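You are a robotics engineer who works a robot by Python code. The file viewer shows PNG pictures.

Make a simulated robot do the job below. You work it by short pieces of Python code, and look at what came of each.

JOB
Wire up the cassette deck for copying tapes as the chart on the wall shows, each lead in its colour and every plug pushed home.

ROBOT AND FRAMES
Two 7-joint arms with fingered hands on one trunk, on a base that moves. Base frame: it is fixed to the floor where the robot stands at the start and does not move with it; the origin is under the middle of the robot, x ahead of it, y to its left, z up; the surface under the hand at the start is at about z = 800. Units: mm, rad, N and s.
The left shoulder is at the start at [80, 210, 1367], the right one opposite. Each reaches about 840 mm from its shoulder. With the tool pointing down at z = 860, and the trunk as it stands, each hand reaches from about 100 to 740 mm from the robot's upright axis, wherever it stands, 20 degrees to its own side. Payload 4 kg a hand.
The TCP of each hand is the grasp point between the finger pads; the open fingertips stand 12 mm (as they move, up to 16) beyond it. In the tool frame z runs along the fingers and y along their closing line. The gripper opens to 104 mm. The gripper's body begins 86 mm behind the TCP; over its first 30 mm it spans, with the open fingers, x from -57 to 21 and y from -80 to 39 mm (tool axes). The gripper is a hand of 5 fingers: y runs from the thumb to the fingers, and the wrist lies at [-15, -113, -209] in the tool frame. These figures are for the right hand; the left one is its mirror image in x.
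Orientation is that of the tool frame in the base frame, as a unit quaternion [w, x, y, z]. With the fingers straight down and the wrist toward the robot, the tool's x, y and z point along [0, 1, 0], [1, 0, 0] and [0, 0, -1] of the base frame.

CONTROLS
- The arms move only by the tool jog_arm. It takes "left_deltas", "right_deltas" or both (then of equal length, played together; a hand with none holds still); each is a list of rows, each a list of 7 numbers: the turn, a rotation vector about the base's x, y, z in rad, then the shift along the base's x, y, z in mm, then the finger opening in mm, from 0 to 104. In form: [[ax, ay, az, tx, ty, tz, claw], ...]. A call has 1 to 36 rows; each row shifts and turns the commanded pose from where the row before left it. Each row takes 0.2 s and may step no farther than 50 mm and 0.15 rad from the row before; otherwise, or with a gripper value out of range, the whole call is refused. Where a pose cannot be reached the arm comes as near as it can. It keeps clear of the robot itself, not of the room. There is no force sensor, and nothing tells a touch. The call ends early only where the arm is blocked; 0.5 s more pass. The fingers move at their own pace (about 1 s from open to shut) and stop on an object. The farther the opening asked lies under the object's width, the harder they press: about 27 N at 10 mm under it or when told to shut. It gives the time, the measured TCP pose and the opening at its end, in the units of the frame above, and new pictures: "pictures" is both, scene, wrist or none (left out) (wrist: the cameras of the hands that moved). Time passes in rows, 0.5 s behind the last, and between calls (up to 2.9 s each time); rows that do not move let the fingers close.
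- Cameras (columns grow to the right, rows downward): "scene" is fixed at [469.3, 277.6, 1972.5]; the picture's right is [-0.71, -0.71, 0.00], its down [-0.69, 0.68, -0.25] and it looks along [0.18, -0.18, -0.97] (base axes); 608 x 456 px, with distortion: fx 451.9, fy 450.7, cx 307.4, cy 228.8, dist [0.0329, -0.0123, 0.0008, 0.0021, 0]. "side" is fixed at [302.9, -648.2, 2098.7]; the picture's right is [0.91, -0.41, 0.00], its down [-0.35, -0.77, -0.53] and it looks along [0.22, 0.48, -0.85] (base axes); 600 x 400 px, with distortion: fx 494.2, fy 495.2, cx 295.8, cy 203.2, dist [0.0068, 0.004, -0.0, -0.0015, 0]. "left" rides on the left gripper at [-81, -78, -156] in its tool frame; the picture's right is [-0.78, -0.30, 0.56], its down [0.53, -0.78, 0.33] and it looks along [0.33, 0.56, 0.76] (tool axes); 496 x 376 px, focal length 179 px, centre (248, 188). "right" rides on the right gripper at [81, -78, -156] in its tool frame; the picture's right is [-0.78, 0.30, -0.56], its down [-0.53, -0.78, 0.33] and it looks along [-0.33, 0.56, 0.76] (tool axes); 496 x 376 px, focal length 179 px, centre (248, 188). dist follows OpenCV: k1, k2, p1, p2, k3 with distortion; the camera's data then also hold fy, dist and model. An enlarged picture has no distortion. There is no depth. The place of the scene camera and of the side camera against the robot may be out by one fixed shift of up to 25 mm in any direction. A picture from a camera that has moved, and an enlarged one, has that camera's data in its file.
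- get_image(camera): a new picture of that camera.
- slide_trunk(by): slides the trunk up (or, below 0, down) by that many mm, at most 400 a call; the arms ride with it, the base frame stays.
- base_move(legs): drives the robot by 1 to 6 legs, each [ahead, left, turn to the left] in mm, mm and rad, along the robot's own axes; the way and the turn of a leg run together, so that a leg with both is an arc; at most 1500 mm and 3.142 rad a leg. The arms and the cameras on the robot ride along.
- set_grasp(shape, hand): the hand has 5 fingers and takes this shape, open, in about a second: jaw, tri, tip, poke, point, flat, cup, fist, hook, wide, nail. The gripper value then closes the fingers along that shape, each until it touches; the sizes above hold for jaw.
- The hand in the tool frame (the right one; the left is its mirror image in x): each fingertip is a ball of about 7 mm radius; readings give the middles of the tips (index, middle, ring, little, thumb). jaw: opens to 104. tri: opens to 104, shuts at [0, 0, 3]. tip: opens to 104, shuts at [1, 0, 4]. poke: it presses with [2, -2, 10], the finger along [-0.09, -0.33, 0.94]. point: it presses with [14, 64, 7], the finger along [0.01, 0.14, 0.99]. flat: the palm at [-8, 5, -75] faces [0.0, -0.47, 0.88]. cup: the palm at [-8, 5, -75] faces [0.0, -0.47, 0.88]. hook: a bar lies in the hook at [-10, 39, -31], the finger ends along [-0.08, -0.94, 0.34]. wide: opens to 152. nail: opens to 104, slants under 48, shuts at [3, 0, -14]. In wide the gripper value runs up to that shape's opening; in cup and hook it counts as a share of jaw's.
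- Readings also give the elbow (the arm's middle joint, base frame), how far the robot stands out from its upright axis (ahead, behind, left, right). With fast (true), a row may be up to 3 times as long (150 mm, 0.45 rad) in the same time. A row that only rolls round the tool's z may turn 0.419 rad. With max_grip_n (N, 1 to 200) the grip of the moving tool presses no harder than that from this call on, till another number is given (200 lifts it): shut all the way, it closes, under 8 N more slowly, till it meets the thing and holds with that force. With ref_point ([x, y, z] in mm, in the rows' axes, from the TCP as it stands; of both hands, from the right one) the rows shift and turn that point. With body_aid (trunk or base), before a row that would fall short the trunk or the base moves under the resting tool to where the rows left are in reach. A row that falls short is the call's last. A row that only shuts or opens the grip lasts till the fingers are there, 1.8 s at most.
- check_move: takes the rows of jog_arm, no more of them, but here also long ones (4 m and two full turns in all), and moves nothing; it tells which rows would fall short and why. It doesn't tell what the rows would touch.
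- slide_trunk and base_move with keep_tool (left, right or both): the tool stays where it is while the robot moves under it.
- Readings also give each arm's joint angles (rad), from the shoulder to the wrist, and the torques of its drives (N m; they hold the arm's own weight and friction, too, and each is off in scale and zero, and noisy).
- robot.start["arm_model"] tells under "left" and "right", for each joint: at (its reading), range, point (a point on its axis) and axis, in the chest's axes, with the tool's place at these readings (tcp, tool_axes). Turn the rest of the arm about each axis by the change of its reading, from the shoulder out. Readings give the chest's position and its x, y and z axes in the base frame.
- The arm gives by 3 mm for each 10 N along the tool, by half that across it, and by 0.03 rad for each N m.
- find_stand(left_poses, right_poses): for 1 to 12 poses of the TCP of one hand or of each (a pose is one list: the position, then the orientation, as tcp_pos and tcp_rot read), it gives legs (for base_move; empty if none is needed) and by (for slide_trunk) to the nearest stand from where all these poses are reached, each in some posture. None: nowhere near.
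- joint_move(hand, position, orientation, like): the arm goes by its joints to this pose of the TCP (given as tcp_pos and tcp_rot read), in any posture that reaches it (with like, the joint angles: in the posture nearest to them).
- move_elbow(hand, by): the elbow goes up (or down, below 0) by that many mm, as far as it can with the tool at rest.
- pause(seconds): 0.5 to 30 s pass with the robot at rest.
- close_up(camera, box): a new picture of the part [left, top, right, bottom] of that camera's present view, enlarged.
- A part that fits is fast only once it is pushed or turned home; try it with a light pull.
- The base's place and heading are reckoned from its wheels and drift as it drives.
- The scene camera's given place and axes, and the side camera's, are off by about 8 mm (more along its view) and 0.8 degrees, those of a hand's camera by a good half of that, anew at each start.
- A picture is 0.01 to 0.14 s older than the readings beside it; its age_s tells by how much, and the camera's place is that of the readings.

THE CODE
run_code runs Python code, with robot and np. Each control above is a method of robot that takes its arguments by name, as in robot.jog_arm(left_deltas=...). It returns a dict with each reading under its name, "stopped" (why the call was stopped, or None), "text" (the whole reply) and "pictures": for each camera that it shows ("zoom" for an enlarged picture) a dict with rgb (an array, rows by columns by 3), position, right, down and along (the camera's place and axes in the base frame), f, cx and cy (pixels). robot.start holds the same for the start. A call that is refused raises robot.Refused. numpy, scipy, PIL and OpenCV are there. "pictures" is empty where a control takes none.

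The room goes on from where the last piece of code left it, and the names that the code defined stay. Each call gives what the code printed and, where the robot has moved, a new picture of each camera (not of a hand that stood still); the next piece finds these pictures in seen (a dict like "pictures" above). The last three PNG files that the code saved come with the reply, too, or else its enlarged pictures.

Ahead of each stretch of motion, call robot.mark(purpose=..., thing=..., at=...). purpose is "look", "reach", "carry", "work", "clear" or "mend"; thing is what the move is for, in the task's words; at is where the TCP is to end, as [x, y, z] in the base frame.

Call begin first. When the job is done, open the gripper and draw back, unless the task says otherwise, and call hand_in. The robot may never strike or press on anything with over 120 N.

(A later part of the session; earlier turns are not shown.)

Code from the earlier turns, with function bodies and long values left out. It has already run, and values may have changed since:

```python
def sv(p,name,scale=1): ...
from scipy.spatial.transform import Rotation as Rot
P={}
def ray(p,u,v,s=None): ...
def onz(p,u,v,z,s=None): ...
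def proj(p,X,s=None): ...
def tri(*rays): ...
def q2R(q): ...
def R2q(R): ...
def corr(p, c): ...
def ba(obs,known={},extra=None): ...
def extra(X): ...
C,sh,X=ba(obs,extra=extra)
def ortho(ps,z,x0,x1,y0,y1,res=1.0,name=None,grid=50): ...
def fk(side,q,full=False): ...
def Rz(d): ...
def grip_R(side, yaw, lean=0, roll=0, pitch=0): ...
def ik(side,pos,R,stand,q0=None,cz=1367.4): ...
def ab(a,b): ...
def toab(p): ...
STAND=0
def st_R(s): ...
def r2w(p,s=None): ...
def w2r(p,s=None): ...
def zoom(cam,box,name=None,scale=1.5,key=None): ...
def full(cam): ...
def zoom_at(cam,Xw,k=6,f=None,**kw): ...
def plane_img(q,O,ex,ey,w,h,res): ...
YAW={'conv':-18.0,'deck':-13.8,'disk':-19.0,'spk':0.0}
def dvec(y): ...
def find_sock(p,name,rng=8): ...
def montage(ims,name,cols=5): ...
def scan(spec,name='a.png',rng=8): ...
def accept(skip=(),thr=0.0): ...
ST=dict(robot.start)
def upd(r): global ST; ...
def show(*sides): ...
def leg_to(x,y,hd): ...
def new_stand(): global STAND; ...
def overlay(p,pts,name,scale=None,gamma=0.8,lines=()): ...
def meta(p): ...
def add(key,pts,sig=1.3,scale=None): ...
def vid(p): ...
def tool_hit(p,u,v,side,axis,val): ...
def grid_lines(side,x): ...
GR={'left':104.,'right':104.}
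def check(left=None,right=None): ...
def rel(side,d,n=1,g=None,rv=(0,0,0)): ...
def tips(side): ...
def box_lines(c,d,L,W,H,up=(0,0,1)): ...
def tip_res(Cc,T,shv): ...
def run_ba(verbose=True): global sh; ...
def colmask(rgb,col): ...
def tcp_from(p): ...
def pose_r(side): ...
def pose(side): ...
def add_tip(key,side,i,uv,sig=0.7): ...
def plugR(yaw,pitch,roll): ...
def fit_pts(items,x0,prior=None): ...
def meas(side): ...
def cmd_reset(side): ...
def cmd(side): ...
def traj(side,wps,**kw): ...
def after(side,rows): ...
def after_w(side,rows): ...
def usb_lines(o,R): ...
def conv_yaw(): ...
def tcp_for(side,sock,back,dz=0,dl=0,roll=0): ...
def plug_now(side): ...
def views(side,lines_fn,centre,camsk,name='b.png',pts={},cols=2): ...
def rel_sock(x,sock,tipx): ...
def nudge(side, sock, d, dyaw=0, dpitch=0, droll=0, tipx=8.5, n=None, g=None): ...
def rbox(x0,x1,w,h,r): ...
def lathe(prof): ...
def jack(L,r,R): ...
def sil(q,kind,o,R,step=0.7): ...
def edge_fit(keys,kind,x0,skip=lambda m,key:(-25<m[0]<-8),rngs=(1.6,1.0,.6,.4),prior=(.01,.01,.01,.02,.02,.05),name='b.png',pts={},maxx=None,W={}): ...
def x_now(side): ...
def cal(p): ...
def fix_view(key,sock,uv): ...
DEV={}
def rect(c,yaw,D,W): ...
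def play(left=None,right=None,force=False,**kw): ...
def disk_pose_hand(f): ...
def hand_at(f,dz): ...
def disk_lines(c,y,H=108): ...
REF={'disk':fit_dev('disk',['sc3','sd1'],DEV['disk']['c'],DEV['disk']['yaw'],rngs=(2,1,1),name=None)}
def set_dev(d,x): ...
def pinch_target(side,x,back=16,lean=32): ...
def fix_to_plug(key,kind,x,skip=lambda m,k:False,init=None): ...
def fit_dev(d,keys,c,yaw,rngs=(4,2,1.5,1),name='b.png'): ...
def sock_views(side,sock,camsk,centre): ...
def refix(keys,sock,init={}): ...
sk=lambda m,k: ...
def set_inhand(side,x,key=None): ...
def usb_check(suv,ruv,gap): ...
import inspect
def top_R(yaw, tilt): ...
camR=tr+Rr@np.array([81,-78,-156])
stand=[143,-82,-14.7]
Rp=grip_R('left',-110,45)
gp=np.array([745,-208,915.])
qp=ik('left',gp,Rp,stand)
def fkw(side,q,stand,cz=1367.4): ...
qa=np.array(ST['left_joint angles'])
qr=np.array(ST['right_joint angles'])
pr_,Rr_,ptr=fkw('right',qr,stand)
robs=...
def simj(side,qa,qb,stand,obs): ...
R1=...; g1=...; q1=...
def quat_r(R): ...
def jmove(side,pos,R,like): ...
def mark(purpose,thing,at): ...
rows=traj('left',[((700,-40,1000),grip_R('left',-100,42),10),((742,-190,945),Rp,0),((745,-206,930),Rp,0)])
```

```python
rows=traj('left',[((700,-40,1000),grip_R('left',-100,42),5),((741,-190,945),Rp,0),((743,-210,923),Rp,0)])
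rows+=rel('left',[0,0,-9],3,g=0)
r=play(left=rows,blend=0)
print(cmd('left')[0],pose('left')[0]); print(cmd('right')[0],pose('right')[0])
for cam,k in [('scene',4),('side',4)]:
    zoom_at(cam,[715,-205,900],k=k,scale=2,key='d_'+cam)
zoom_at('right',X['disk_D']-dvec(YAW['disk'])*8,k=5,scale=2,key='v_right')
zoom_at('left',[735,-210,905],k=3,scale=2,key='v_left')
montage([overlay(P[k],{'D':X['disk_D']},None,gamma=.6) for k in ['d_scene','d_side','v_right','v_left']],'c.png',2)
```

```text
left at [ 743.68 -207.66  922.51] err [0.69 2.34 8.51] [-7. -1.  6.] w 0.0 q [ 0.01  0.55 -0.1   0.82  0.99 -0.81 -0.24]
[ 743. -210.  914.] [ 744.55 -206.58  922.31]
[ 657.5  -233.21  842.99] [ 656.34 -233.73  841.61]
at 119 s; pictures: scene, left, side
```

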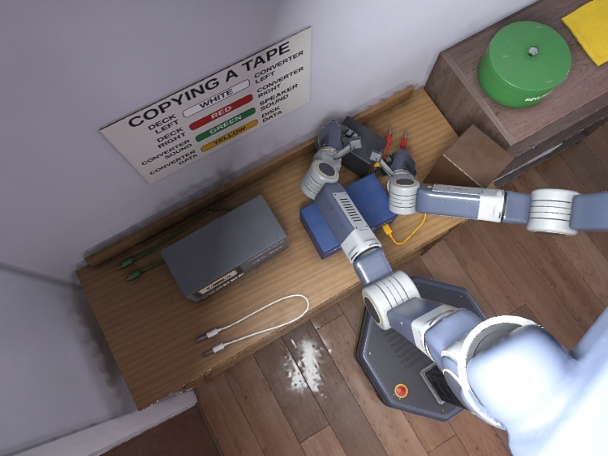

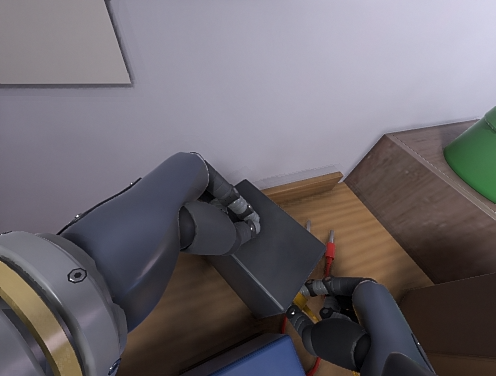

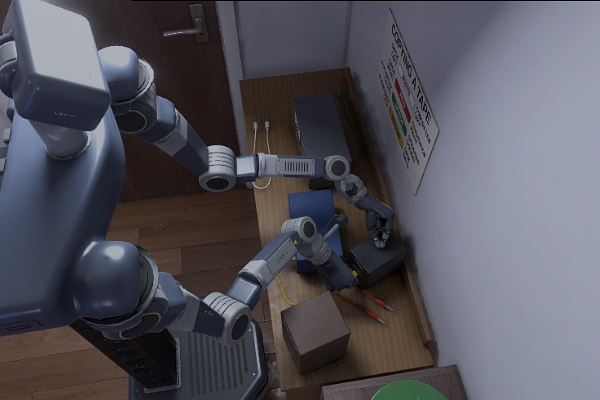

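View /workdir/runs/start0/c.png

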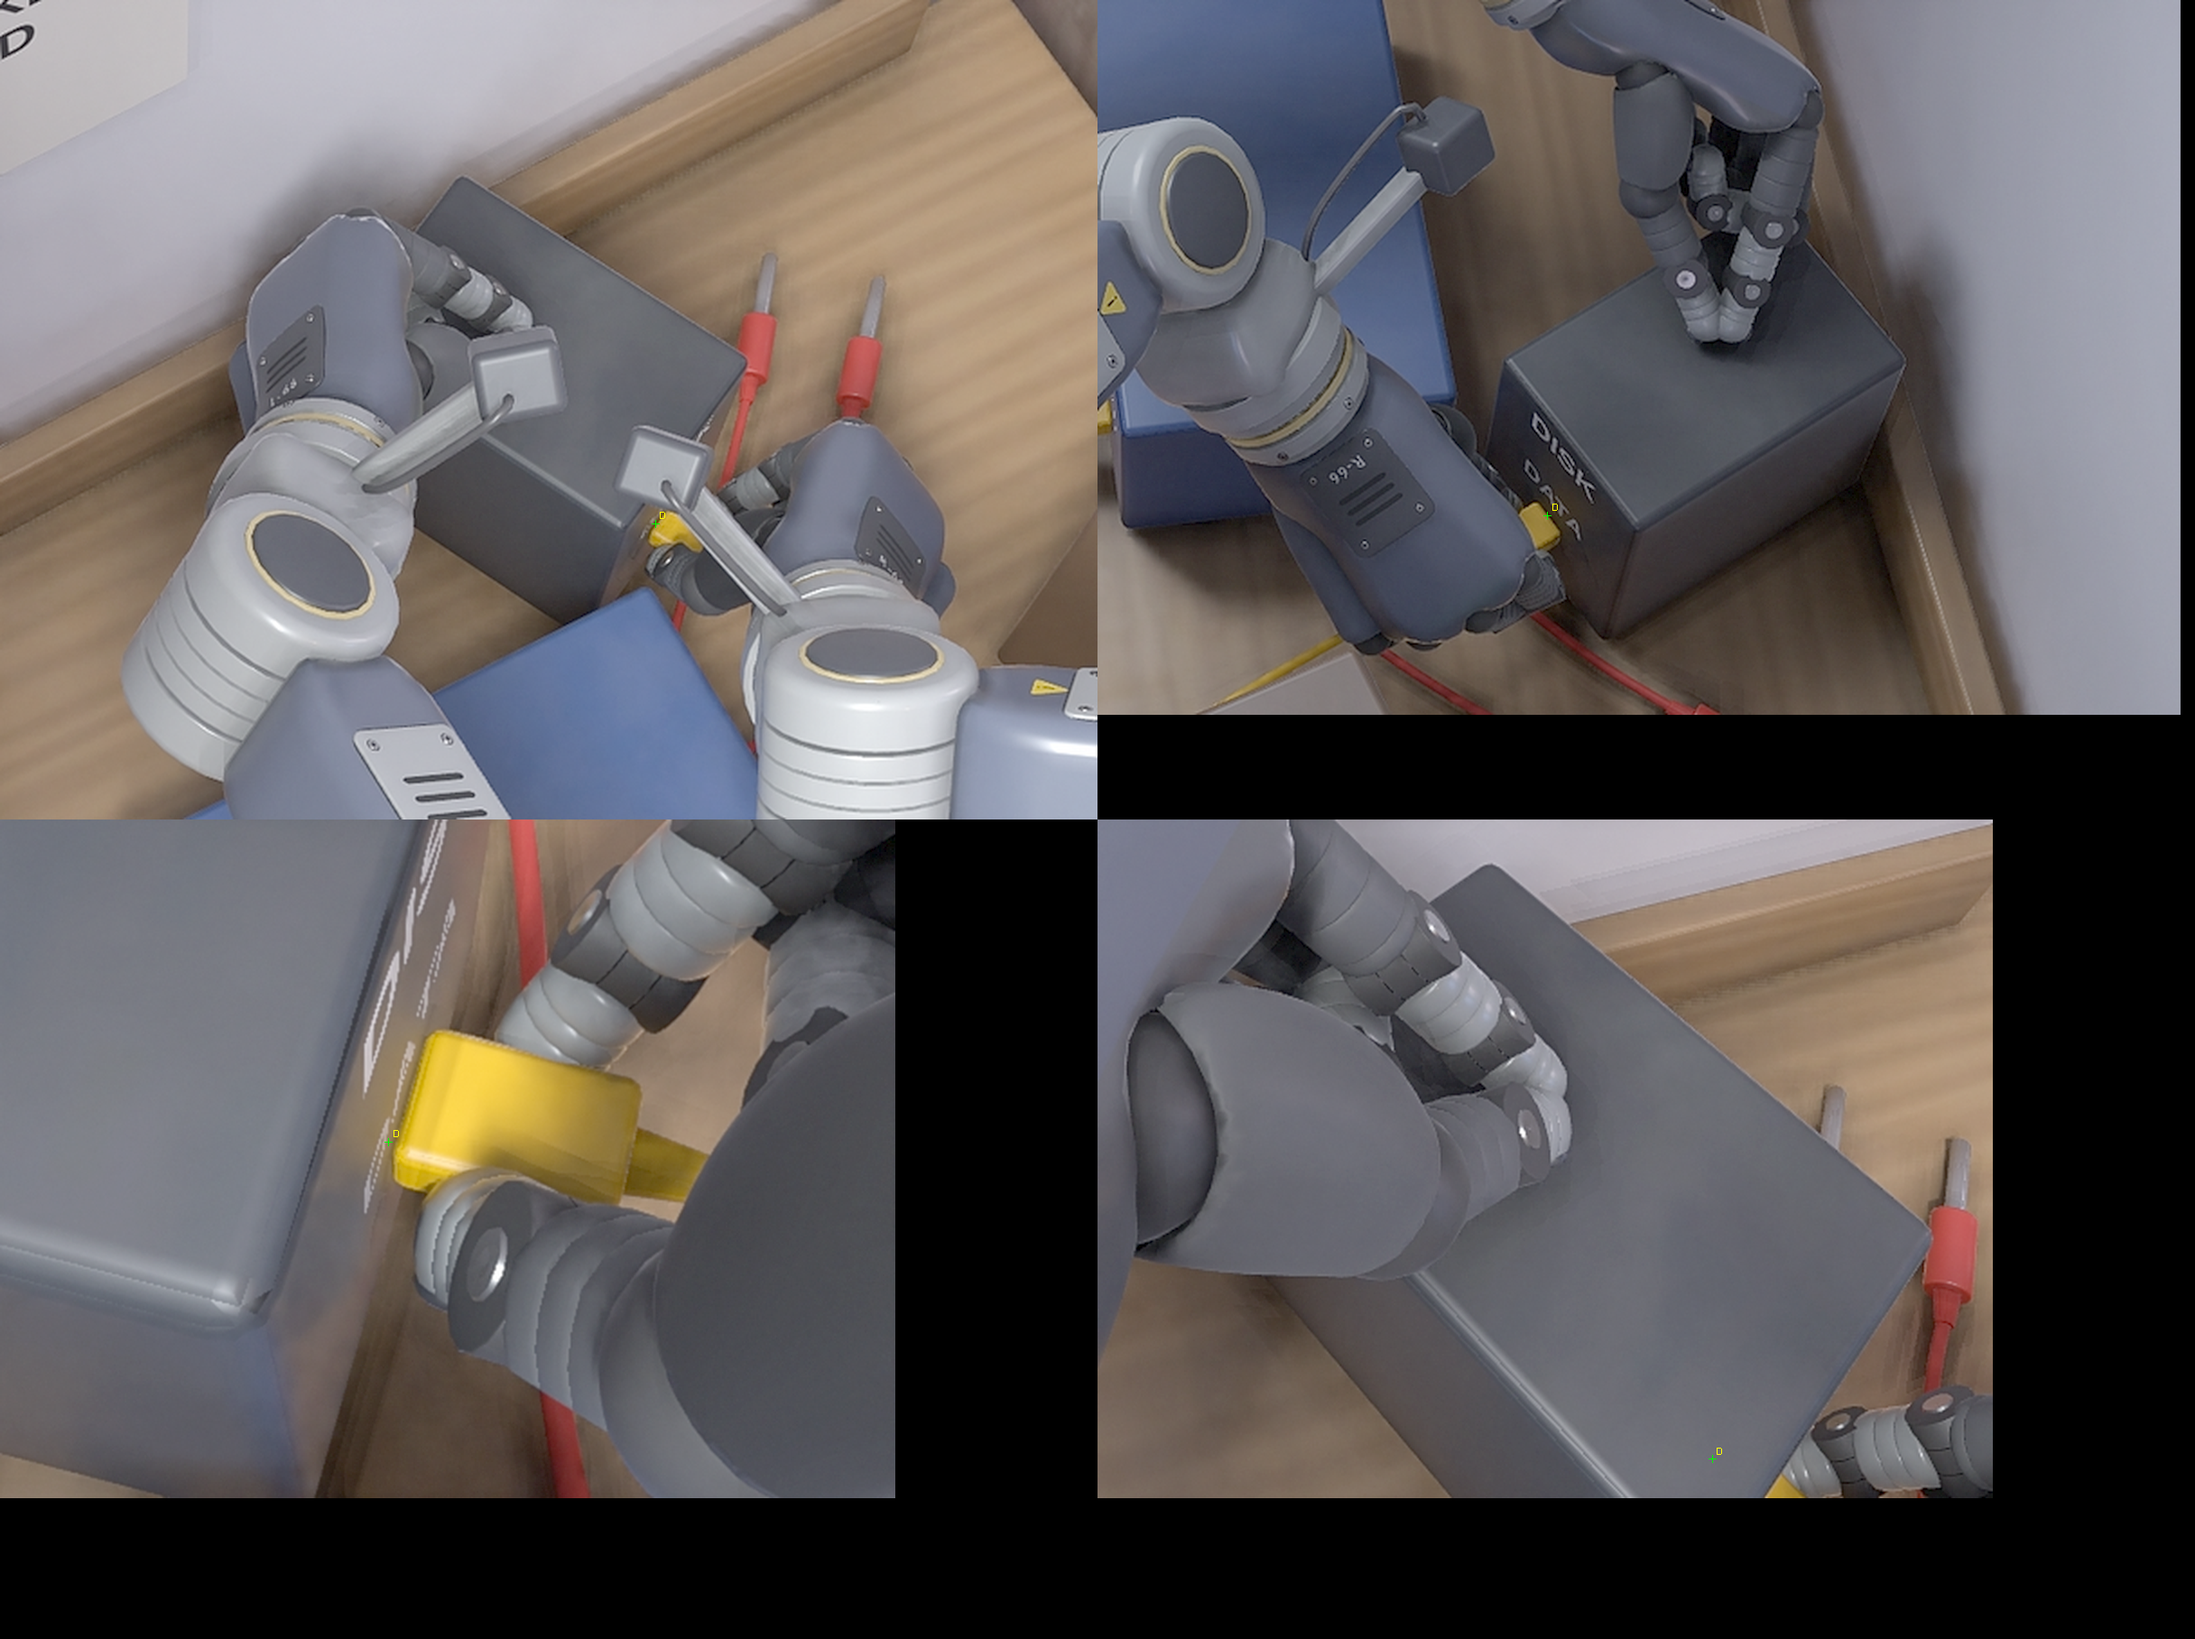

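```python
n=dvec(7.5)
mark('work','yellow plug into disk DATA',cmd('right')[0]+3*n)
r=play(right=rel('right',3*n,2)+rel('right',[0,0,0],1)+rel('right',-7.5*n,3),blend=0)
print(cmd('right')[0],pose('right')[0],'lag along',(cmd('right')[0]-pose('right')[0])@n)
zoom_at('right',X['disk_D']-dvec(YAW['disk'])*8,k=5,scale=2,key='v_right')
zoom_at('side',X['disk_D']-dvec(YAW['disk'])*8,k=6,scale=2,key='v_side')
montage([overlay(P[k],{},None,gamma=.6) for k in ['v_right','v_side']],'c.png',2)
```

```text
right at [ 653.78 -232.55  841.91] err [ 0.74  1.25 -1.08] [-3. -0.  5.] w 9.7 q [-0.4   0.48 -0.54  0.86 -0.53 -1.3   2.48]
[ 653.04 -233.8   842.99] [ 654.08 -233.38  841.83] lag along -2.0874978991726434
at 124 s; pictures: scene, side
```

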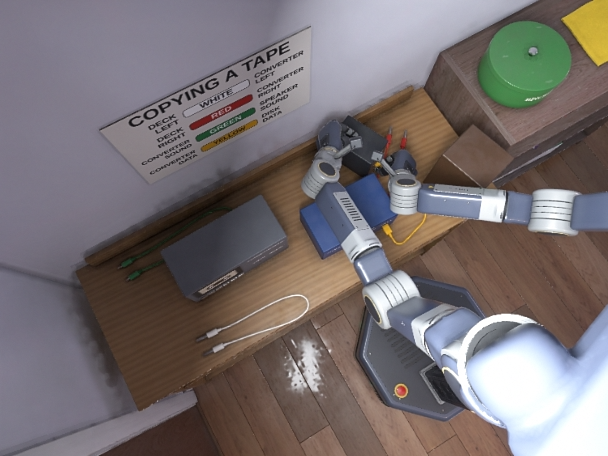

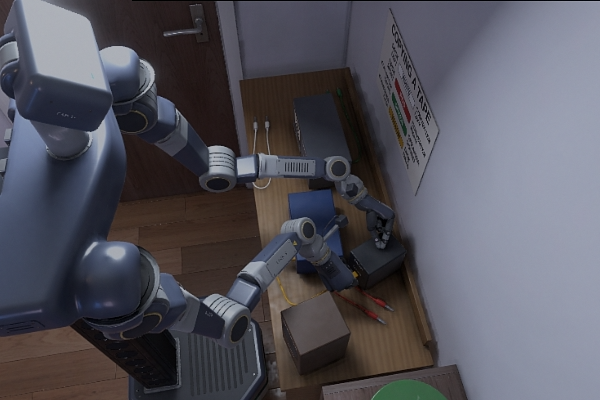

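View /workdir/runs/start0/c.png

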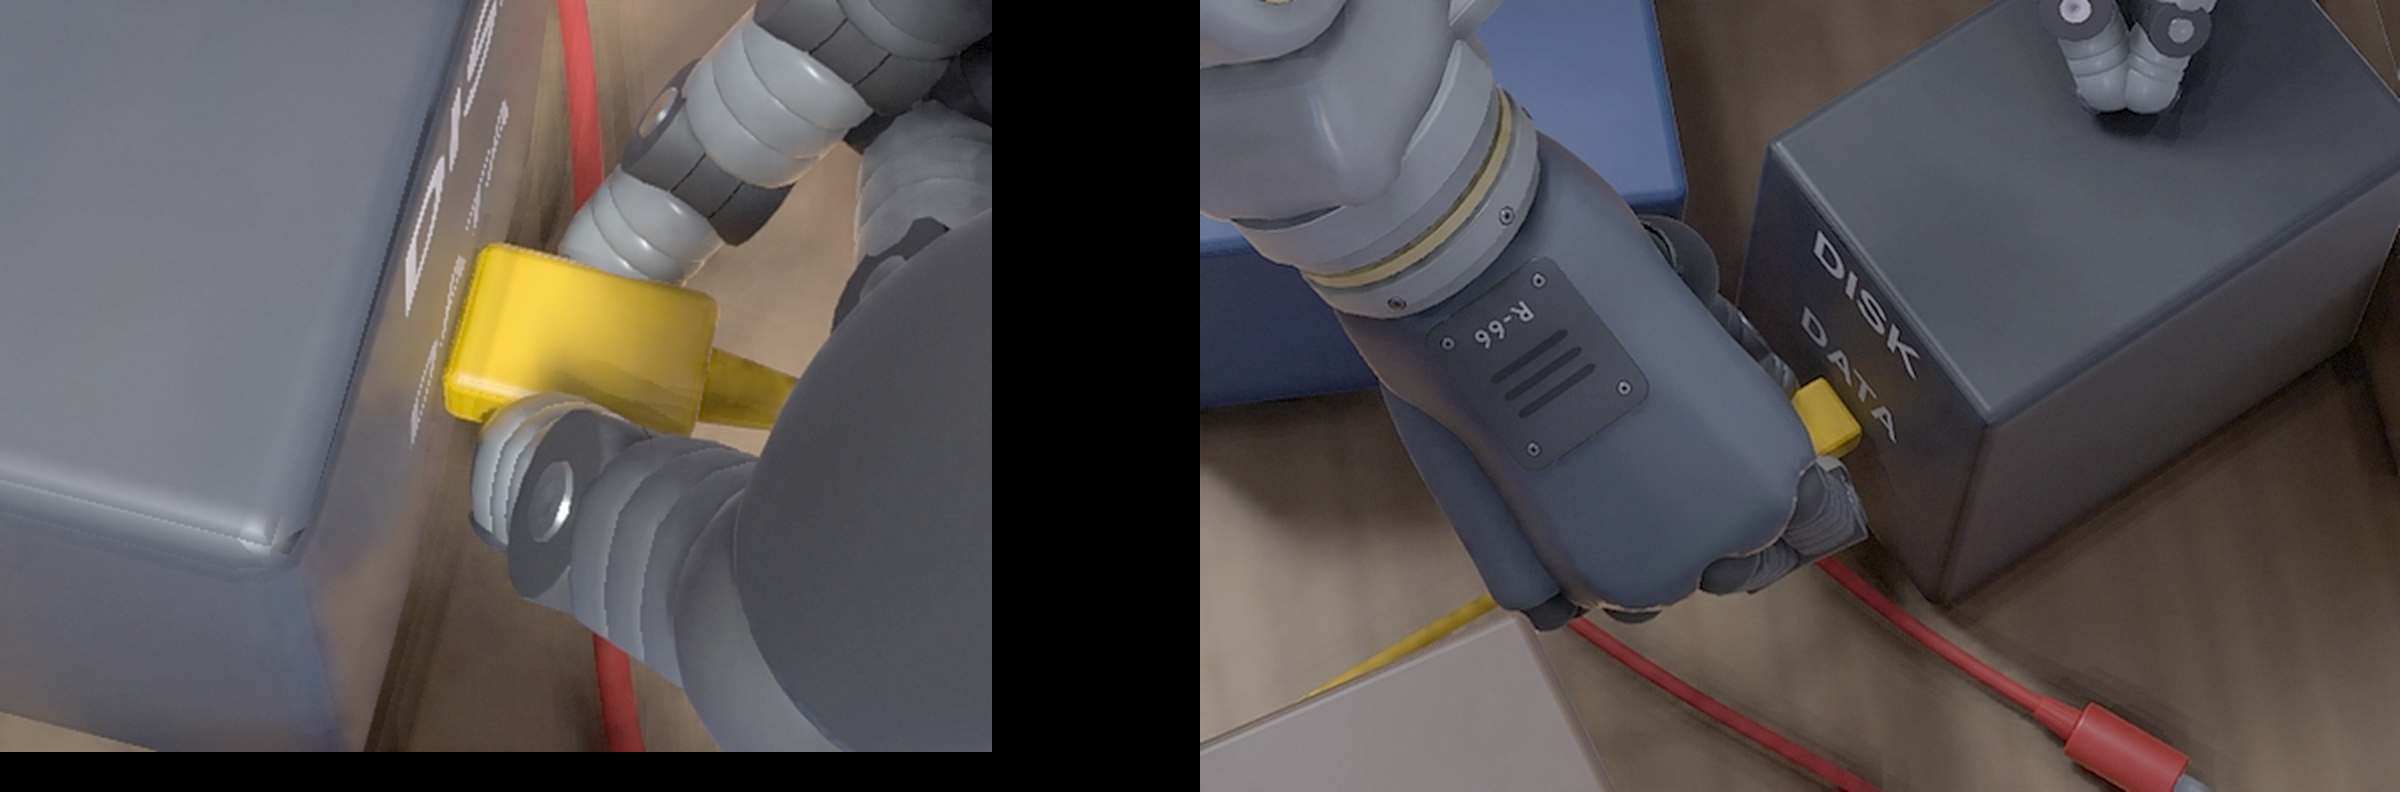

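```python
tr,Rr=cmd('right')
mark('clear','yellow plug and disk',tr+[-8,-8,115])
rr=rel('right',1.0*n,2,g=27)
GR_=dict(GR)
s=after_w('right',rr) if False else (tr+n,Rr)
GR['right']=27
rr+=traj('right',[(tr+[-10,-4,22],Rr,27),(tr+[-12,-8,70],grip_R('right',7.5,27),40),(tr+[5,-2,112],grip_R('right',7.5,20),60)],start=s,v=30)
GR.update(GR_)
tl,Rl=cmd('left')
ll=rel('left',[0,0,10],2,g=0)+traj('left',[((735,-185,955),Rl,5),((690,-40,1020),grip_R('left',-90,35),20),((640,60,1070),grip_R('left',-70,15),28)],start=(tl+[0,0,10],Rl))
r=play(left=ll,right=rr,blend=0.3)
r=upd(robot.set_grasp(shape='jaw',hand='right')); GR['right']=104.
for cam,k in [('scene',4),('side',4)]:
    zoom_at(cam,[735,-215,880],k=k,scale=2,key='d_'+cam)
xd=fit_dev('disk',['d_scene','d_side'],[736,-218],8,name='c.png')
```

```text
left at [ 640.17   61.43 1070.95] err [0.18 1.43 0.95] [-2. -2. -2.] w 29.2 q [ 0.23  0.11 -0.05  2.13 -0.04 -1.55  0.48]
right at [ 659.77 -235.16  952.62] err [ 1.73  0.64 -2.37] [ 2. -3.  0.] w 58.7 q [-0.36  0.55 -0.5   1.16 -0.47 -1.64  2.08]
  d_scene 220 med|e| 0.21;  d_side 275 med|e| 0.12;
fit [ 735.54 -217.29  855.6     8.75    0.      0.  ]
at 129 s; pictures: scene, right, left, side
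```

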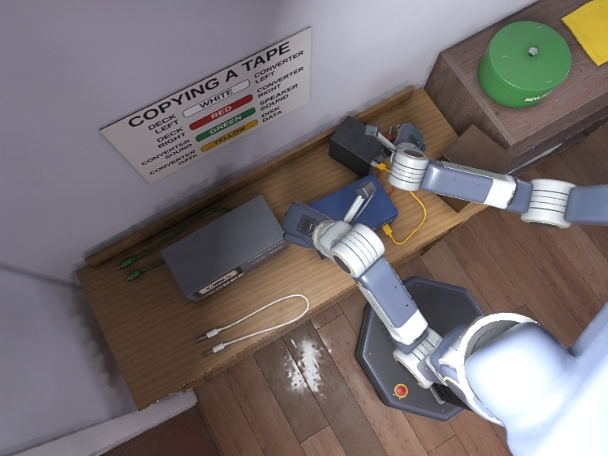

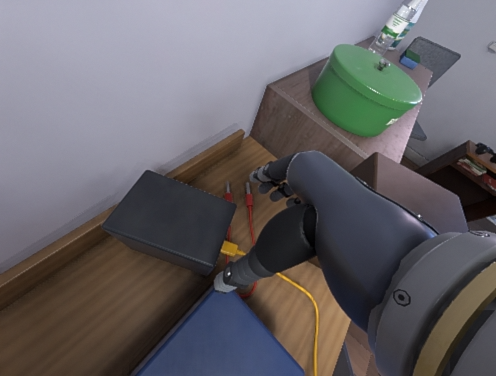

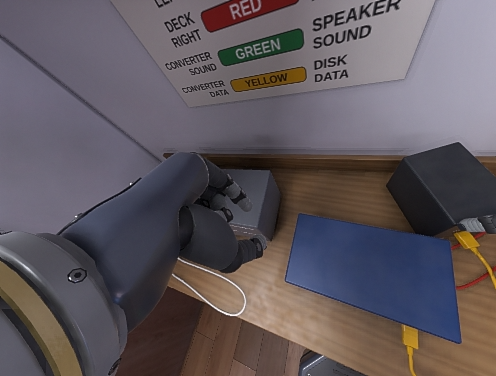

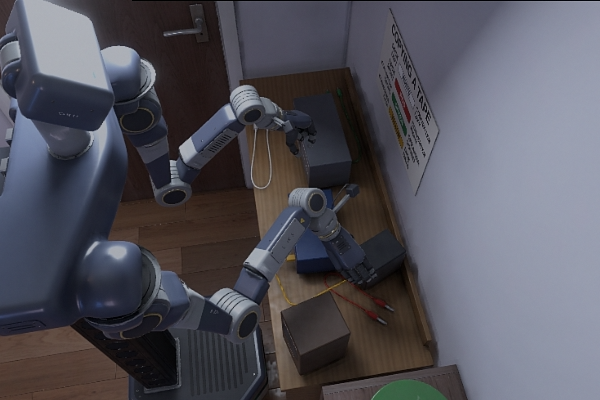

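View /workdir/runs/start0/c.png

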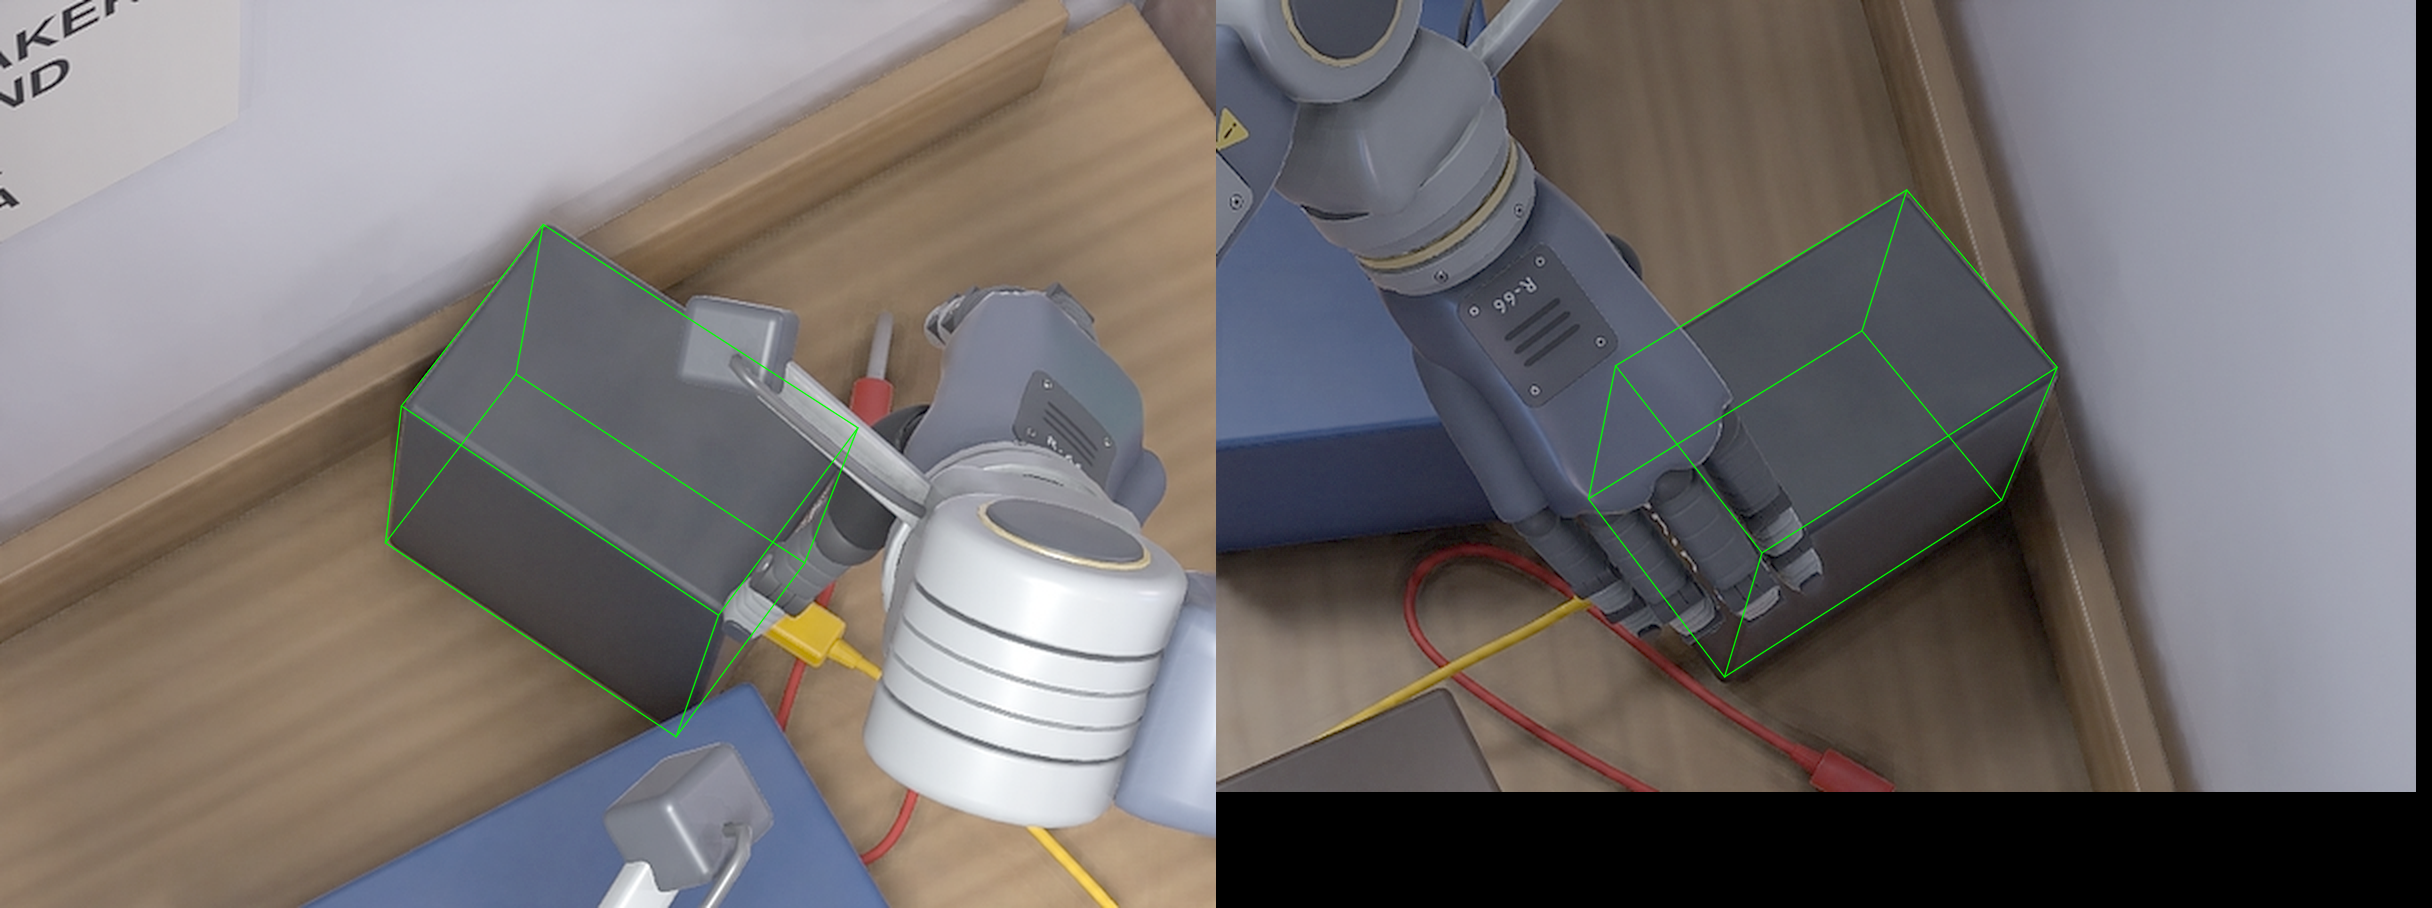

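```python
xd2=xd.copy(); xd2[:2]-=[.75,-1.4]; xd2[3]-=.16; set_dev('disk',xd2)
c0=DEV['disk']['c'][:2]; y0=YAW['disk']; c1=np.array([744.,-196]); y1=-1.
for k in ['disk_tBR','disk_D']: p=np.r_[c1,0]+Rz(y1)@DEV['disk']['loc'][k]; print(k,p,toab(p))
g0=np.r_[c0,888]-10*dvec(y0); g1=np.r_[c1,888]-10*dvec(y1); R0=grip_R('right',y0,32); R1=grip_R('right',y1,32)
rr=traj('right',[(g0+[-22,-3,60],R0,104),(g0+[-8,-1,22],R0,104),(g0,R0,104)],v=35)
r2=traj('right',[(g1,R1,104)],start=(g0,R0),v=8,w=.05)
check(right=rr+r2)
```

```text
disk_tBR [ 806.11 -238.03  909.27] [840.03 -28.61]
disk_D [ 678.86 -194.92  840.91] [706.04 -18.74]
10 rows: every row is in reach
right fingertips at the last pose, as now bent (base frame): [[741.0, -256.0, 890.0], [728.0, -250.0, 880.0], [712.0, -250.0, 873.0], [691.0, -245.0, 878.0], [738.0, -139.0, 888.0]]
at 129 s; pictures: scene, side
```

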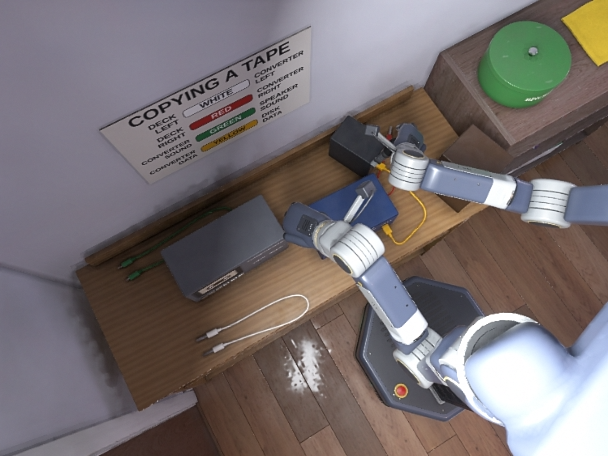

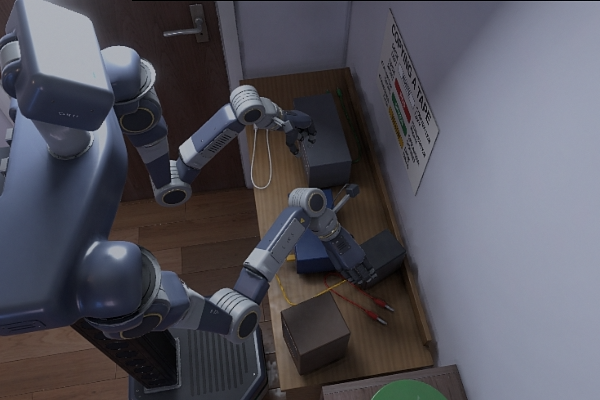

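```python
mark('reach','disk (put back)',g0)
sh=Rz(y0)@np.array([0,-3.5,0])
rr=traj('right',[(g0+sh+[-22,-3,60],R0,104),(g0+sh+[-8,-1,22],R0,104),(g0+sh,R0,104)],v=35)
rr+=rel('right',-sh*.6,1,g=90)+rel('right',[0,0,0],1,g=60)
r=play(right=rr,max_grip_n=18)
for cam,k in [('scene',4),('side',4)]:
    zoom_at(cam,[735,-215,880],k=k,scale=2,key='d_'+cam)
zoom_at('right',[735,-215,890],k=2.5,scale=2,key='v_right')
montage([overlay(P[k],{},None,gamma=.6) for k in ['d_scene','d_side','v_right']],'c.png',2)
```

```text
right at [ 725.95 -221.03  889.81] err [ 0.83 -2.27  1.81] [-6. -3.  2.] w 89.6 q [-0.44  0.66 -0.55  0.71 -0.54 -1.24  2.43]
at 132 s; pictures: scene, right, side
```

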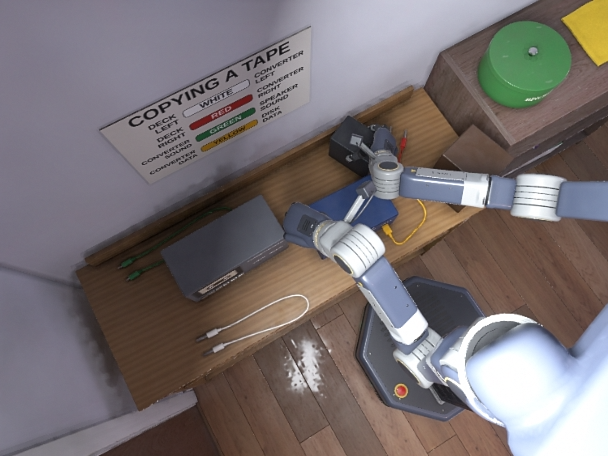

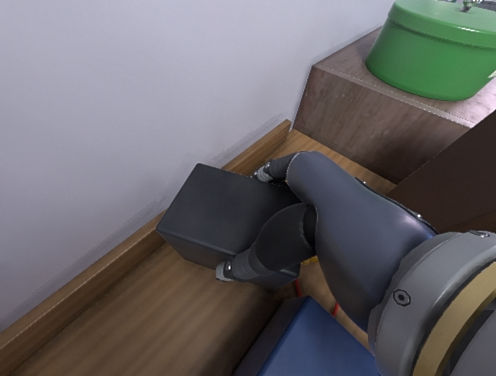

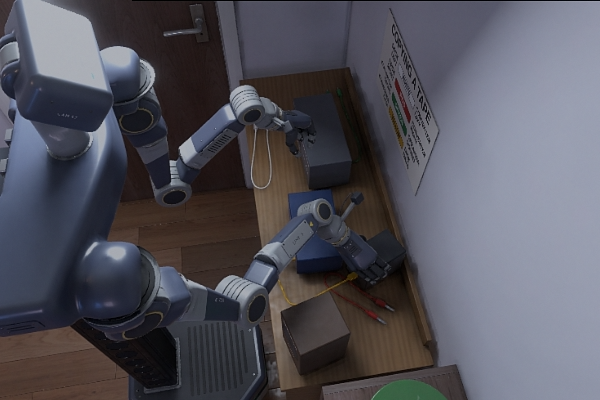

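View /workdir/runs/start0/c.png

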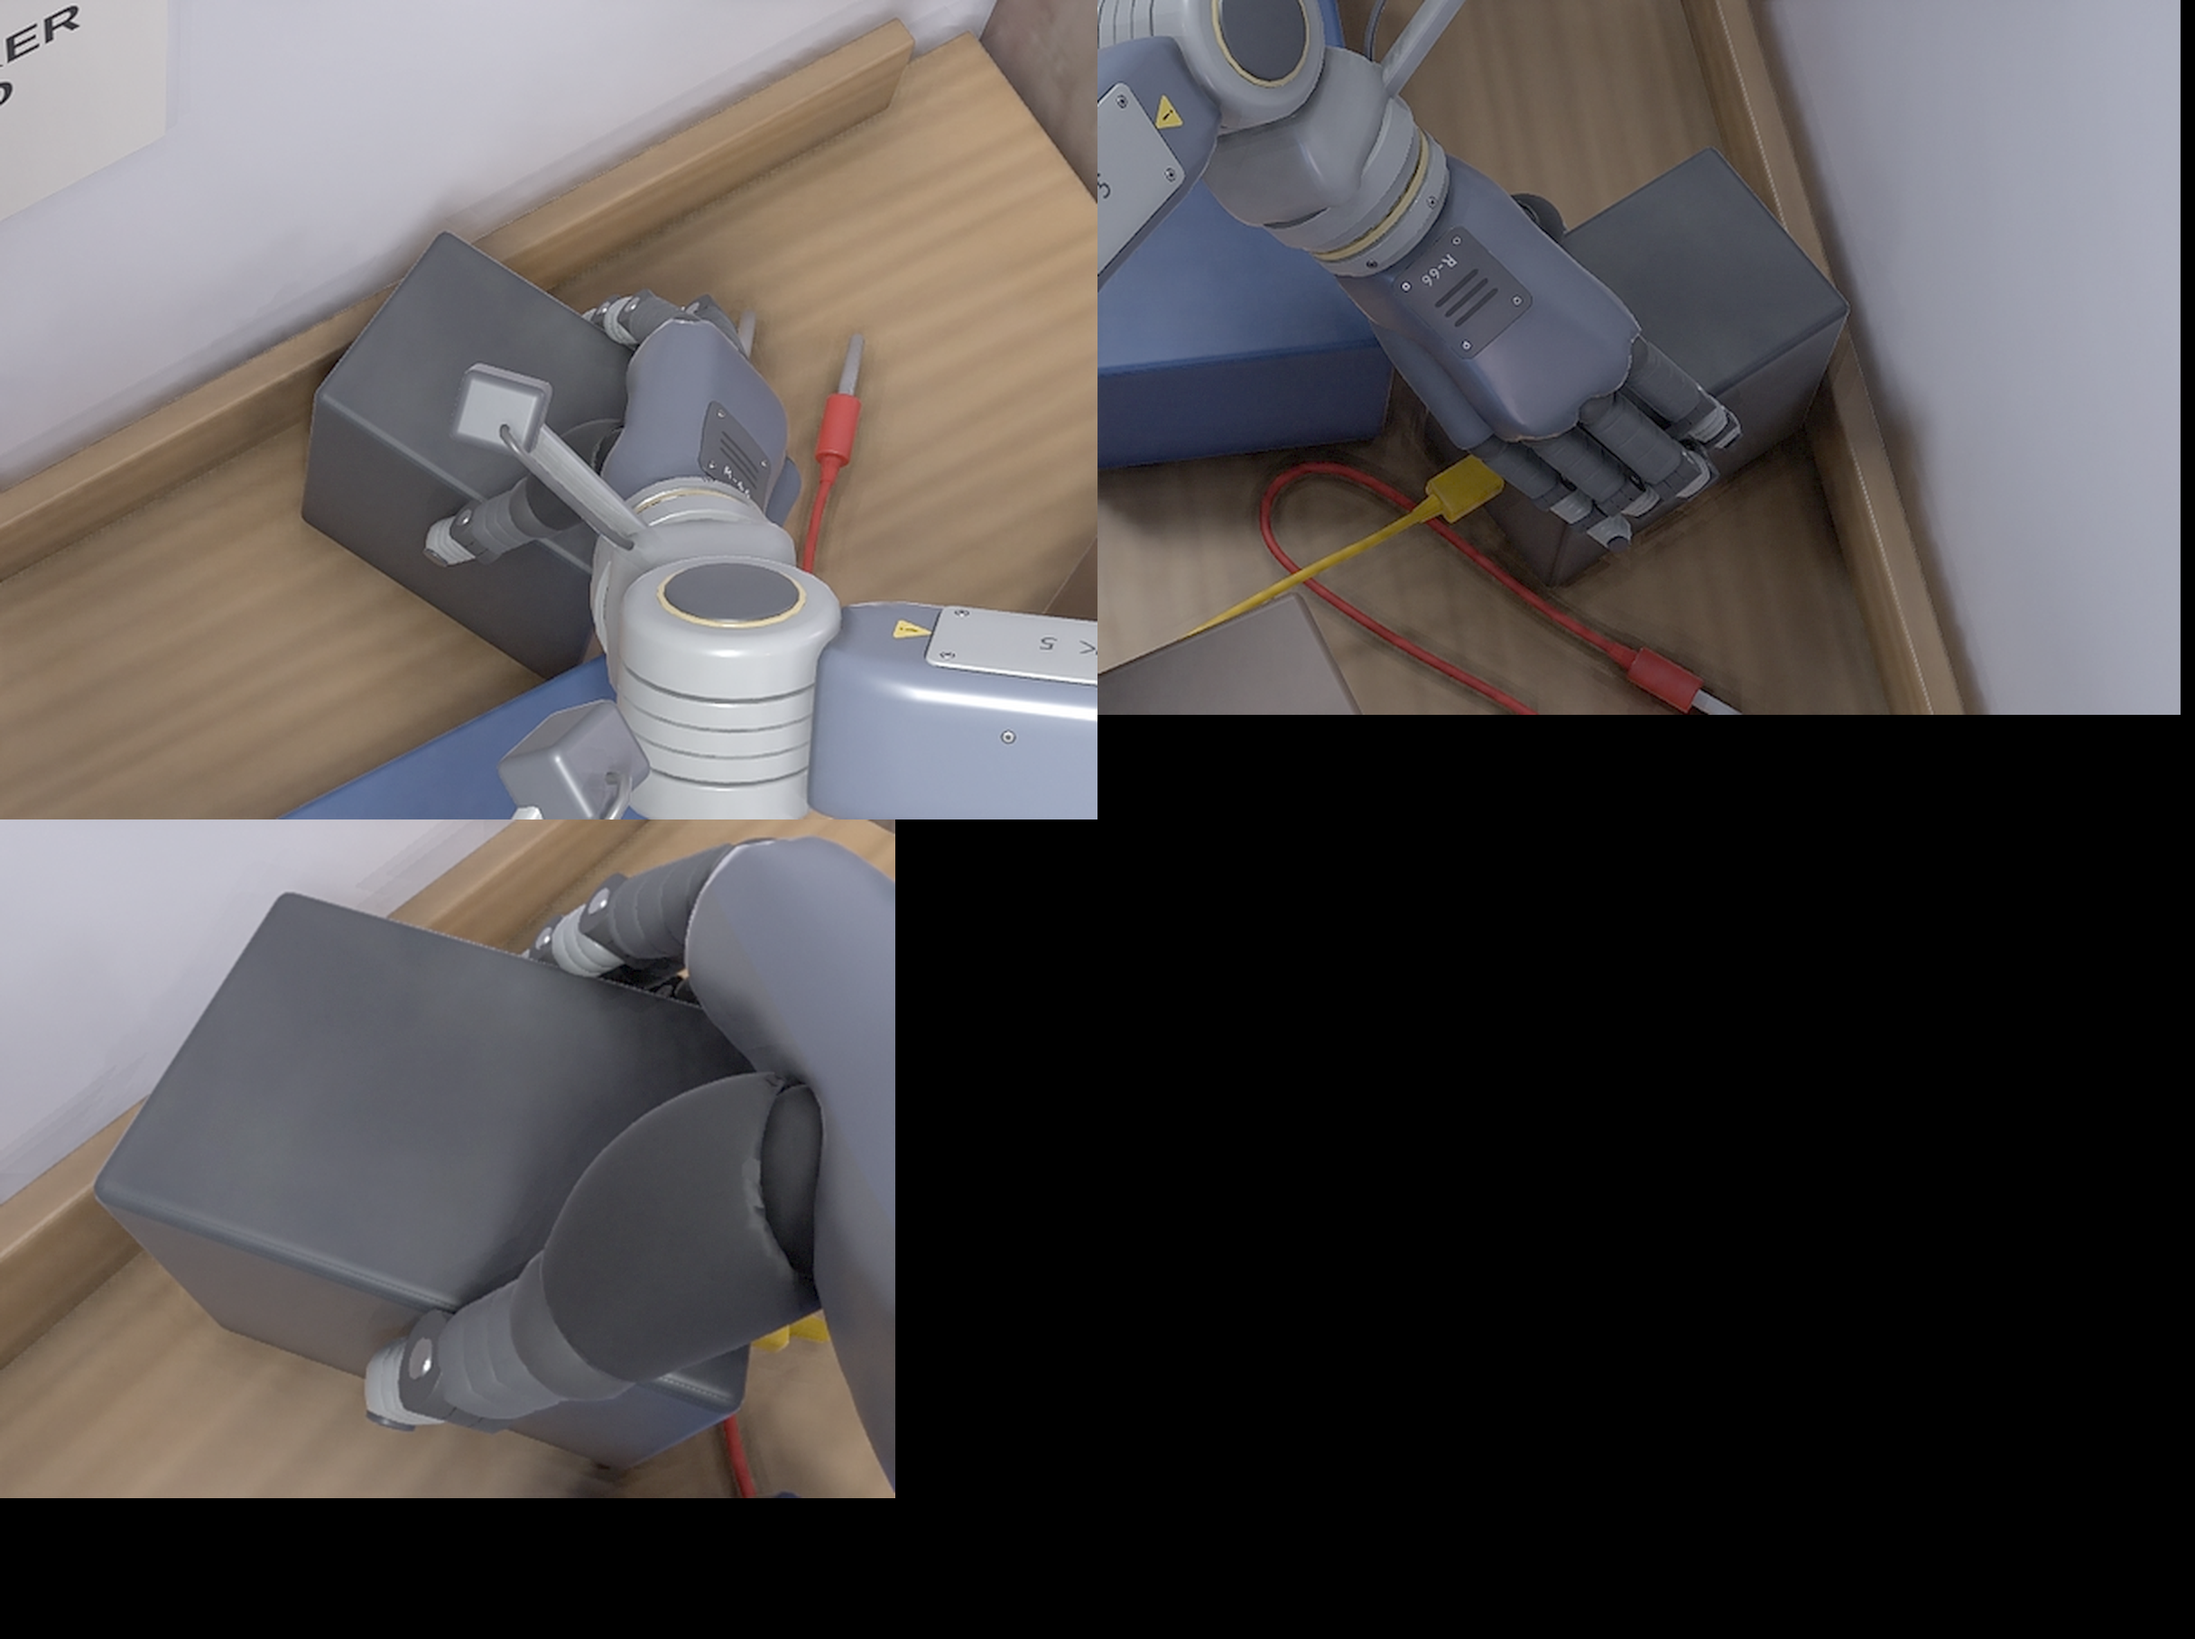

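```python
xd=fit_dev('disk',['d_scene','d_side'],[735,-218],8.7,name=None)
c0=xd[:2]-[.75,-1.4]; y0=xd[3]-.16
t0,Rc=cmd('right')
Q=Rz(y1-y0); t1=np.r_[c1,0]+Q@(t0-np.r_[c0,0])+[0,2,0]; t1[2]=t0[2]
print(c0,y0,t0,t1)
mark('carry','disk (put back)',t1)
tm=(t0+t1)/2+[-1,0,1.5]
r=play(right=traj('right',[(tm,Rz((y1-y0)/2)@Rc,60),(t1,Q@Rc,60)],v=7,w=.05))
for cam,k in [('scene',4),('side',4)]:
    zoom_at(cam,[715,-205,880],k=k,scale=2,key='d_'+cam)
xd=fit_dev('disk',['d_scene','d_side'],c1,y1+1,rngs=(6,4,2,1.5,1),name='c.png')
print('off',np.linalg.norm(xd[:2]-REF['disk'][:2]),xd[3]-REF['disk'][3])
```

```text
d_scene 67 med|e| 0.32;  d_side 139 med|e| 0.14;
fit [ 741.48 -218.78  855.6     8.81   -0.      0.  ]
[ 740.73 -217.38] 8.650220639977944 [ 725.36 -219.45  888.54] [ 728.5  -193.46  888.54]
right at [ 728.63 -197.63  890.02] err [ 0.12 -4.17  1.47] [-6.  1. -2.] w 90.1 q [-0.62  0.84 -0.49  0.38 -0.49 -1.3   2.64]
  d_scene 181 med|e| 0.24;  d_side 152 med|e| 0.40;
fit [ 742.41 -197.93  855.6    -2.01   -0.     -0.  ]
off 31.02702258051339 16.928155587658527
at 133 s; pictures: scene, right, side
```

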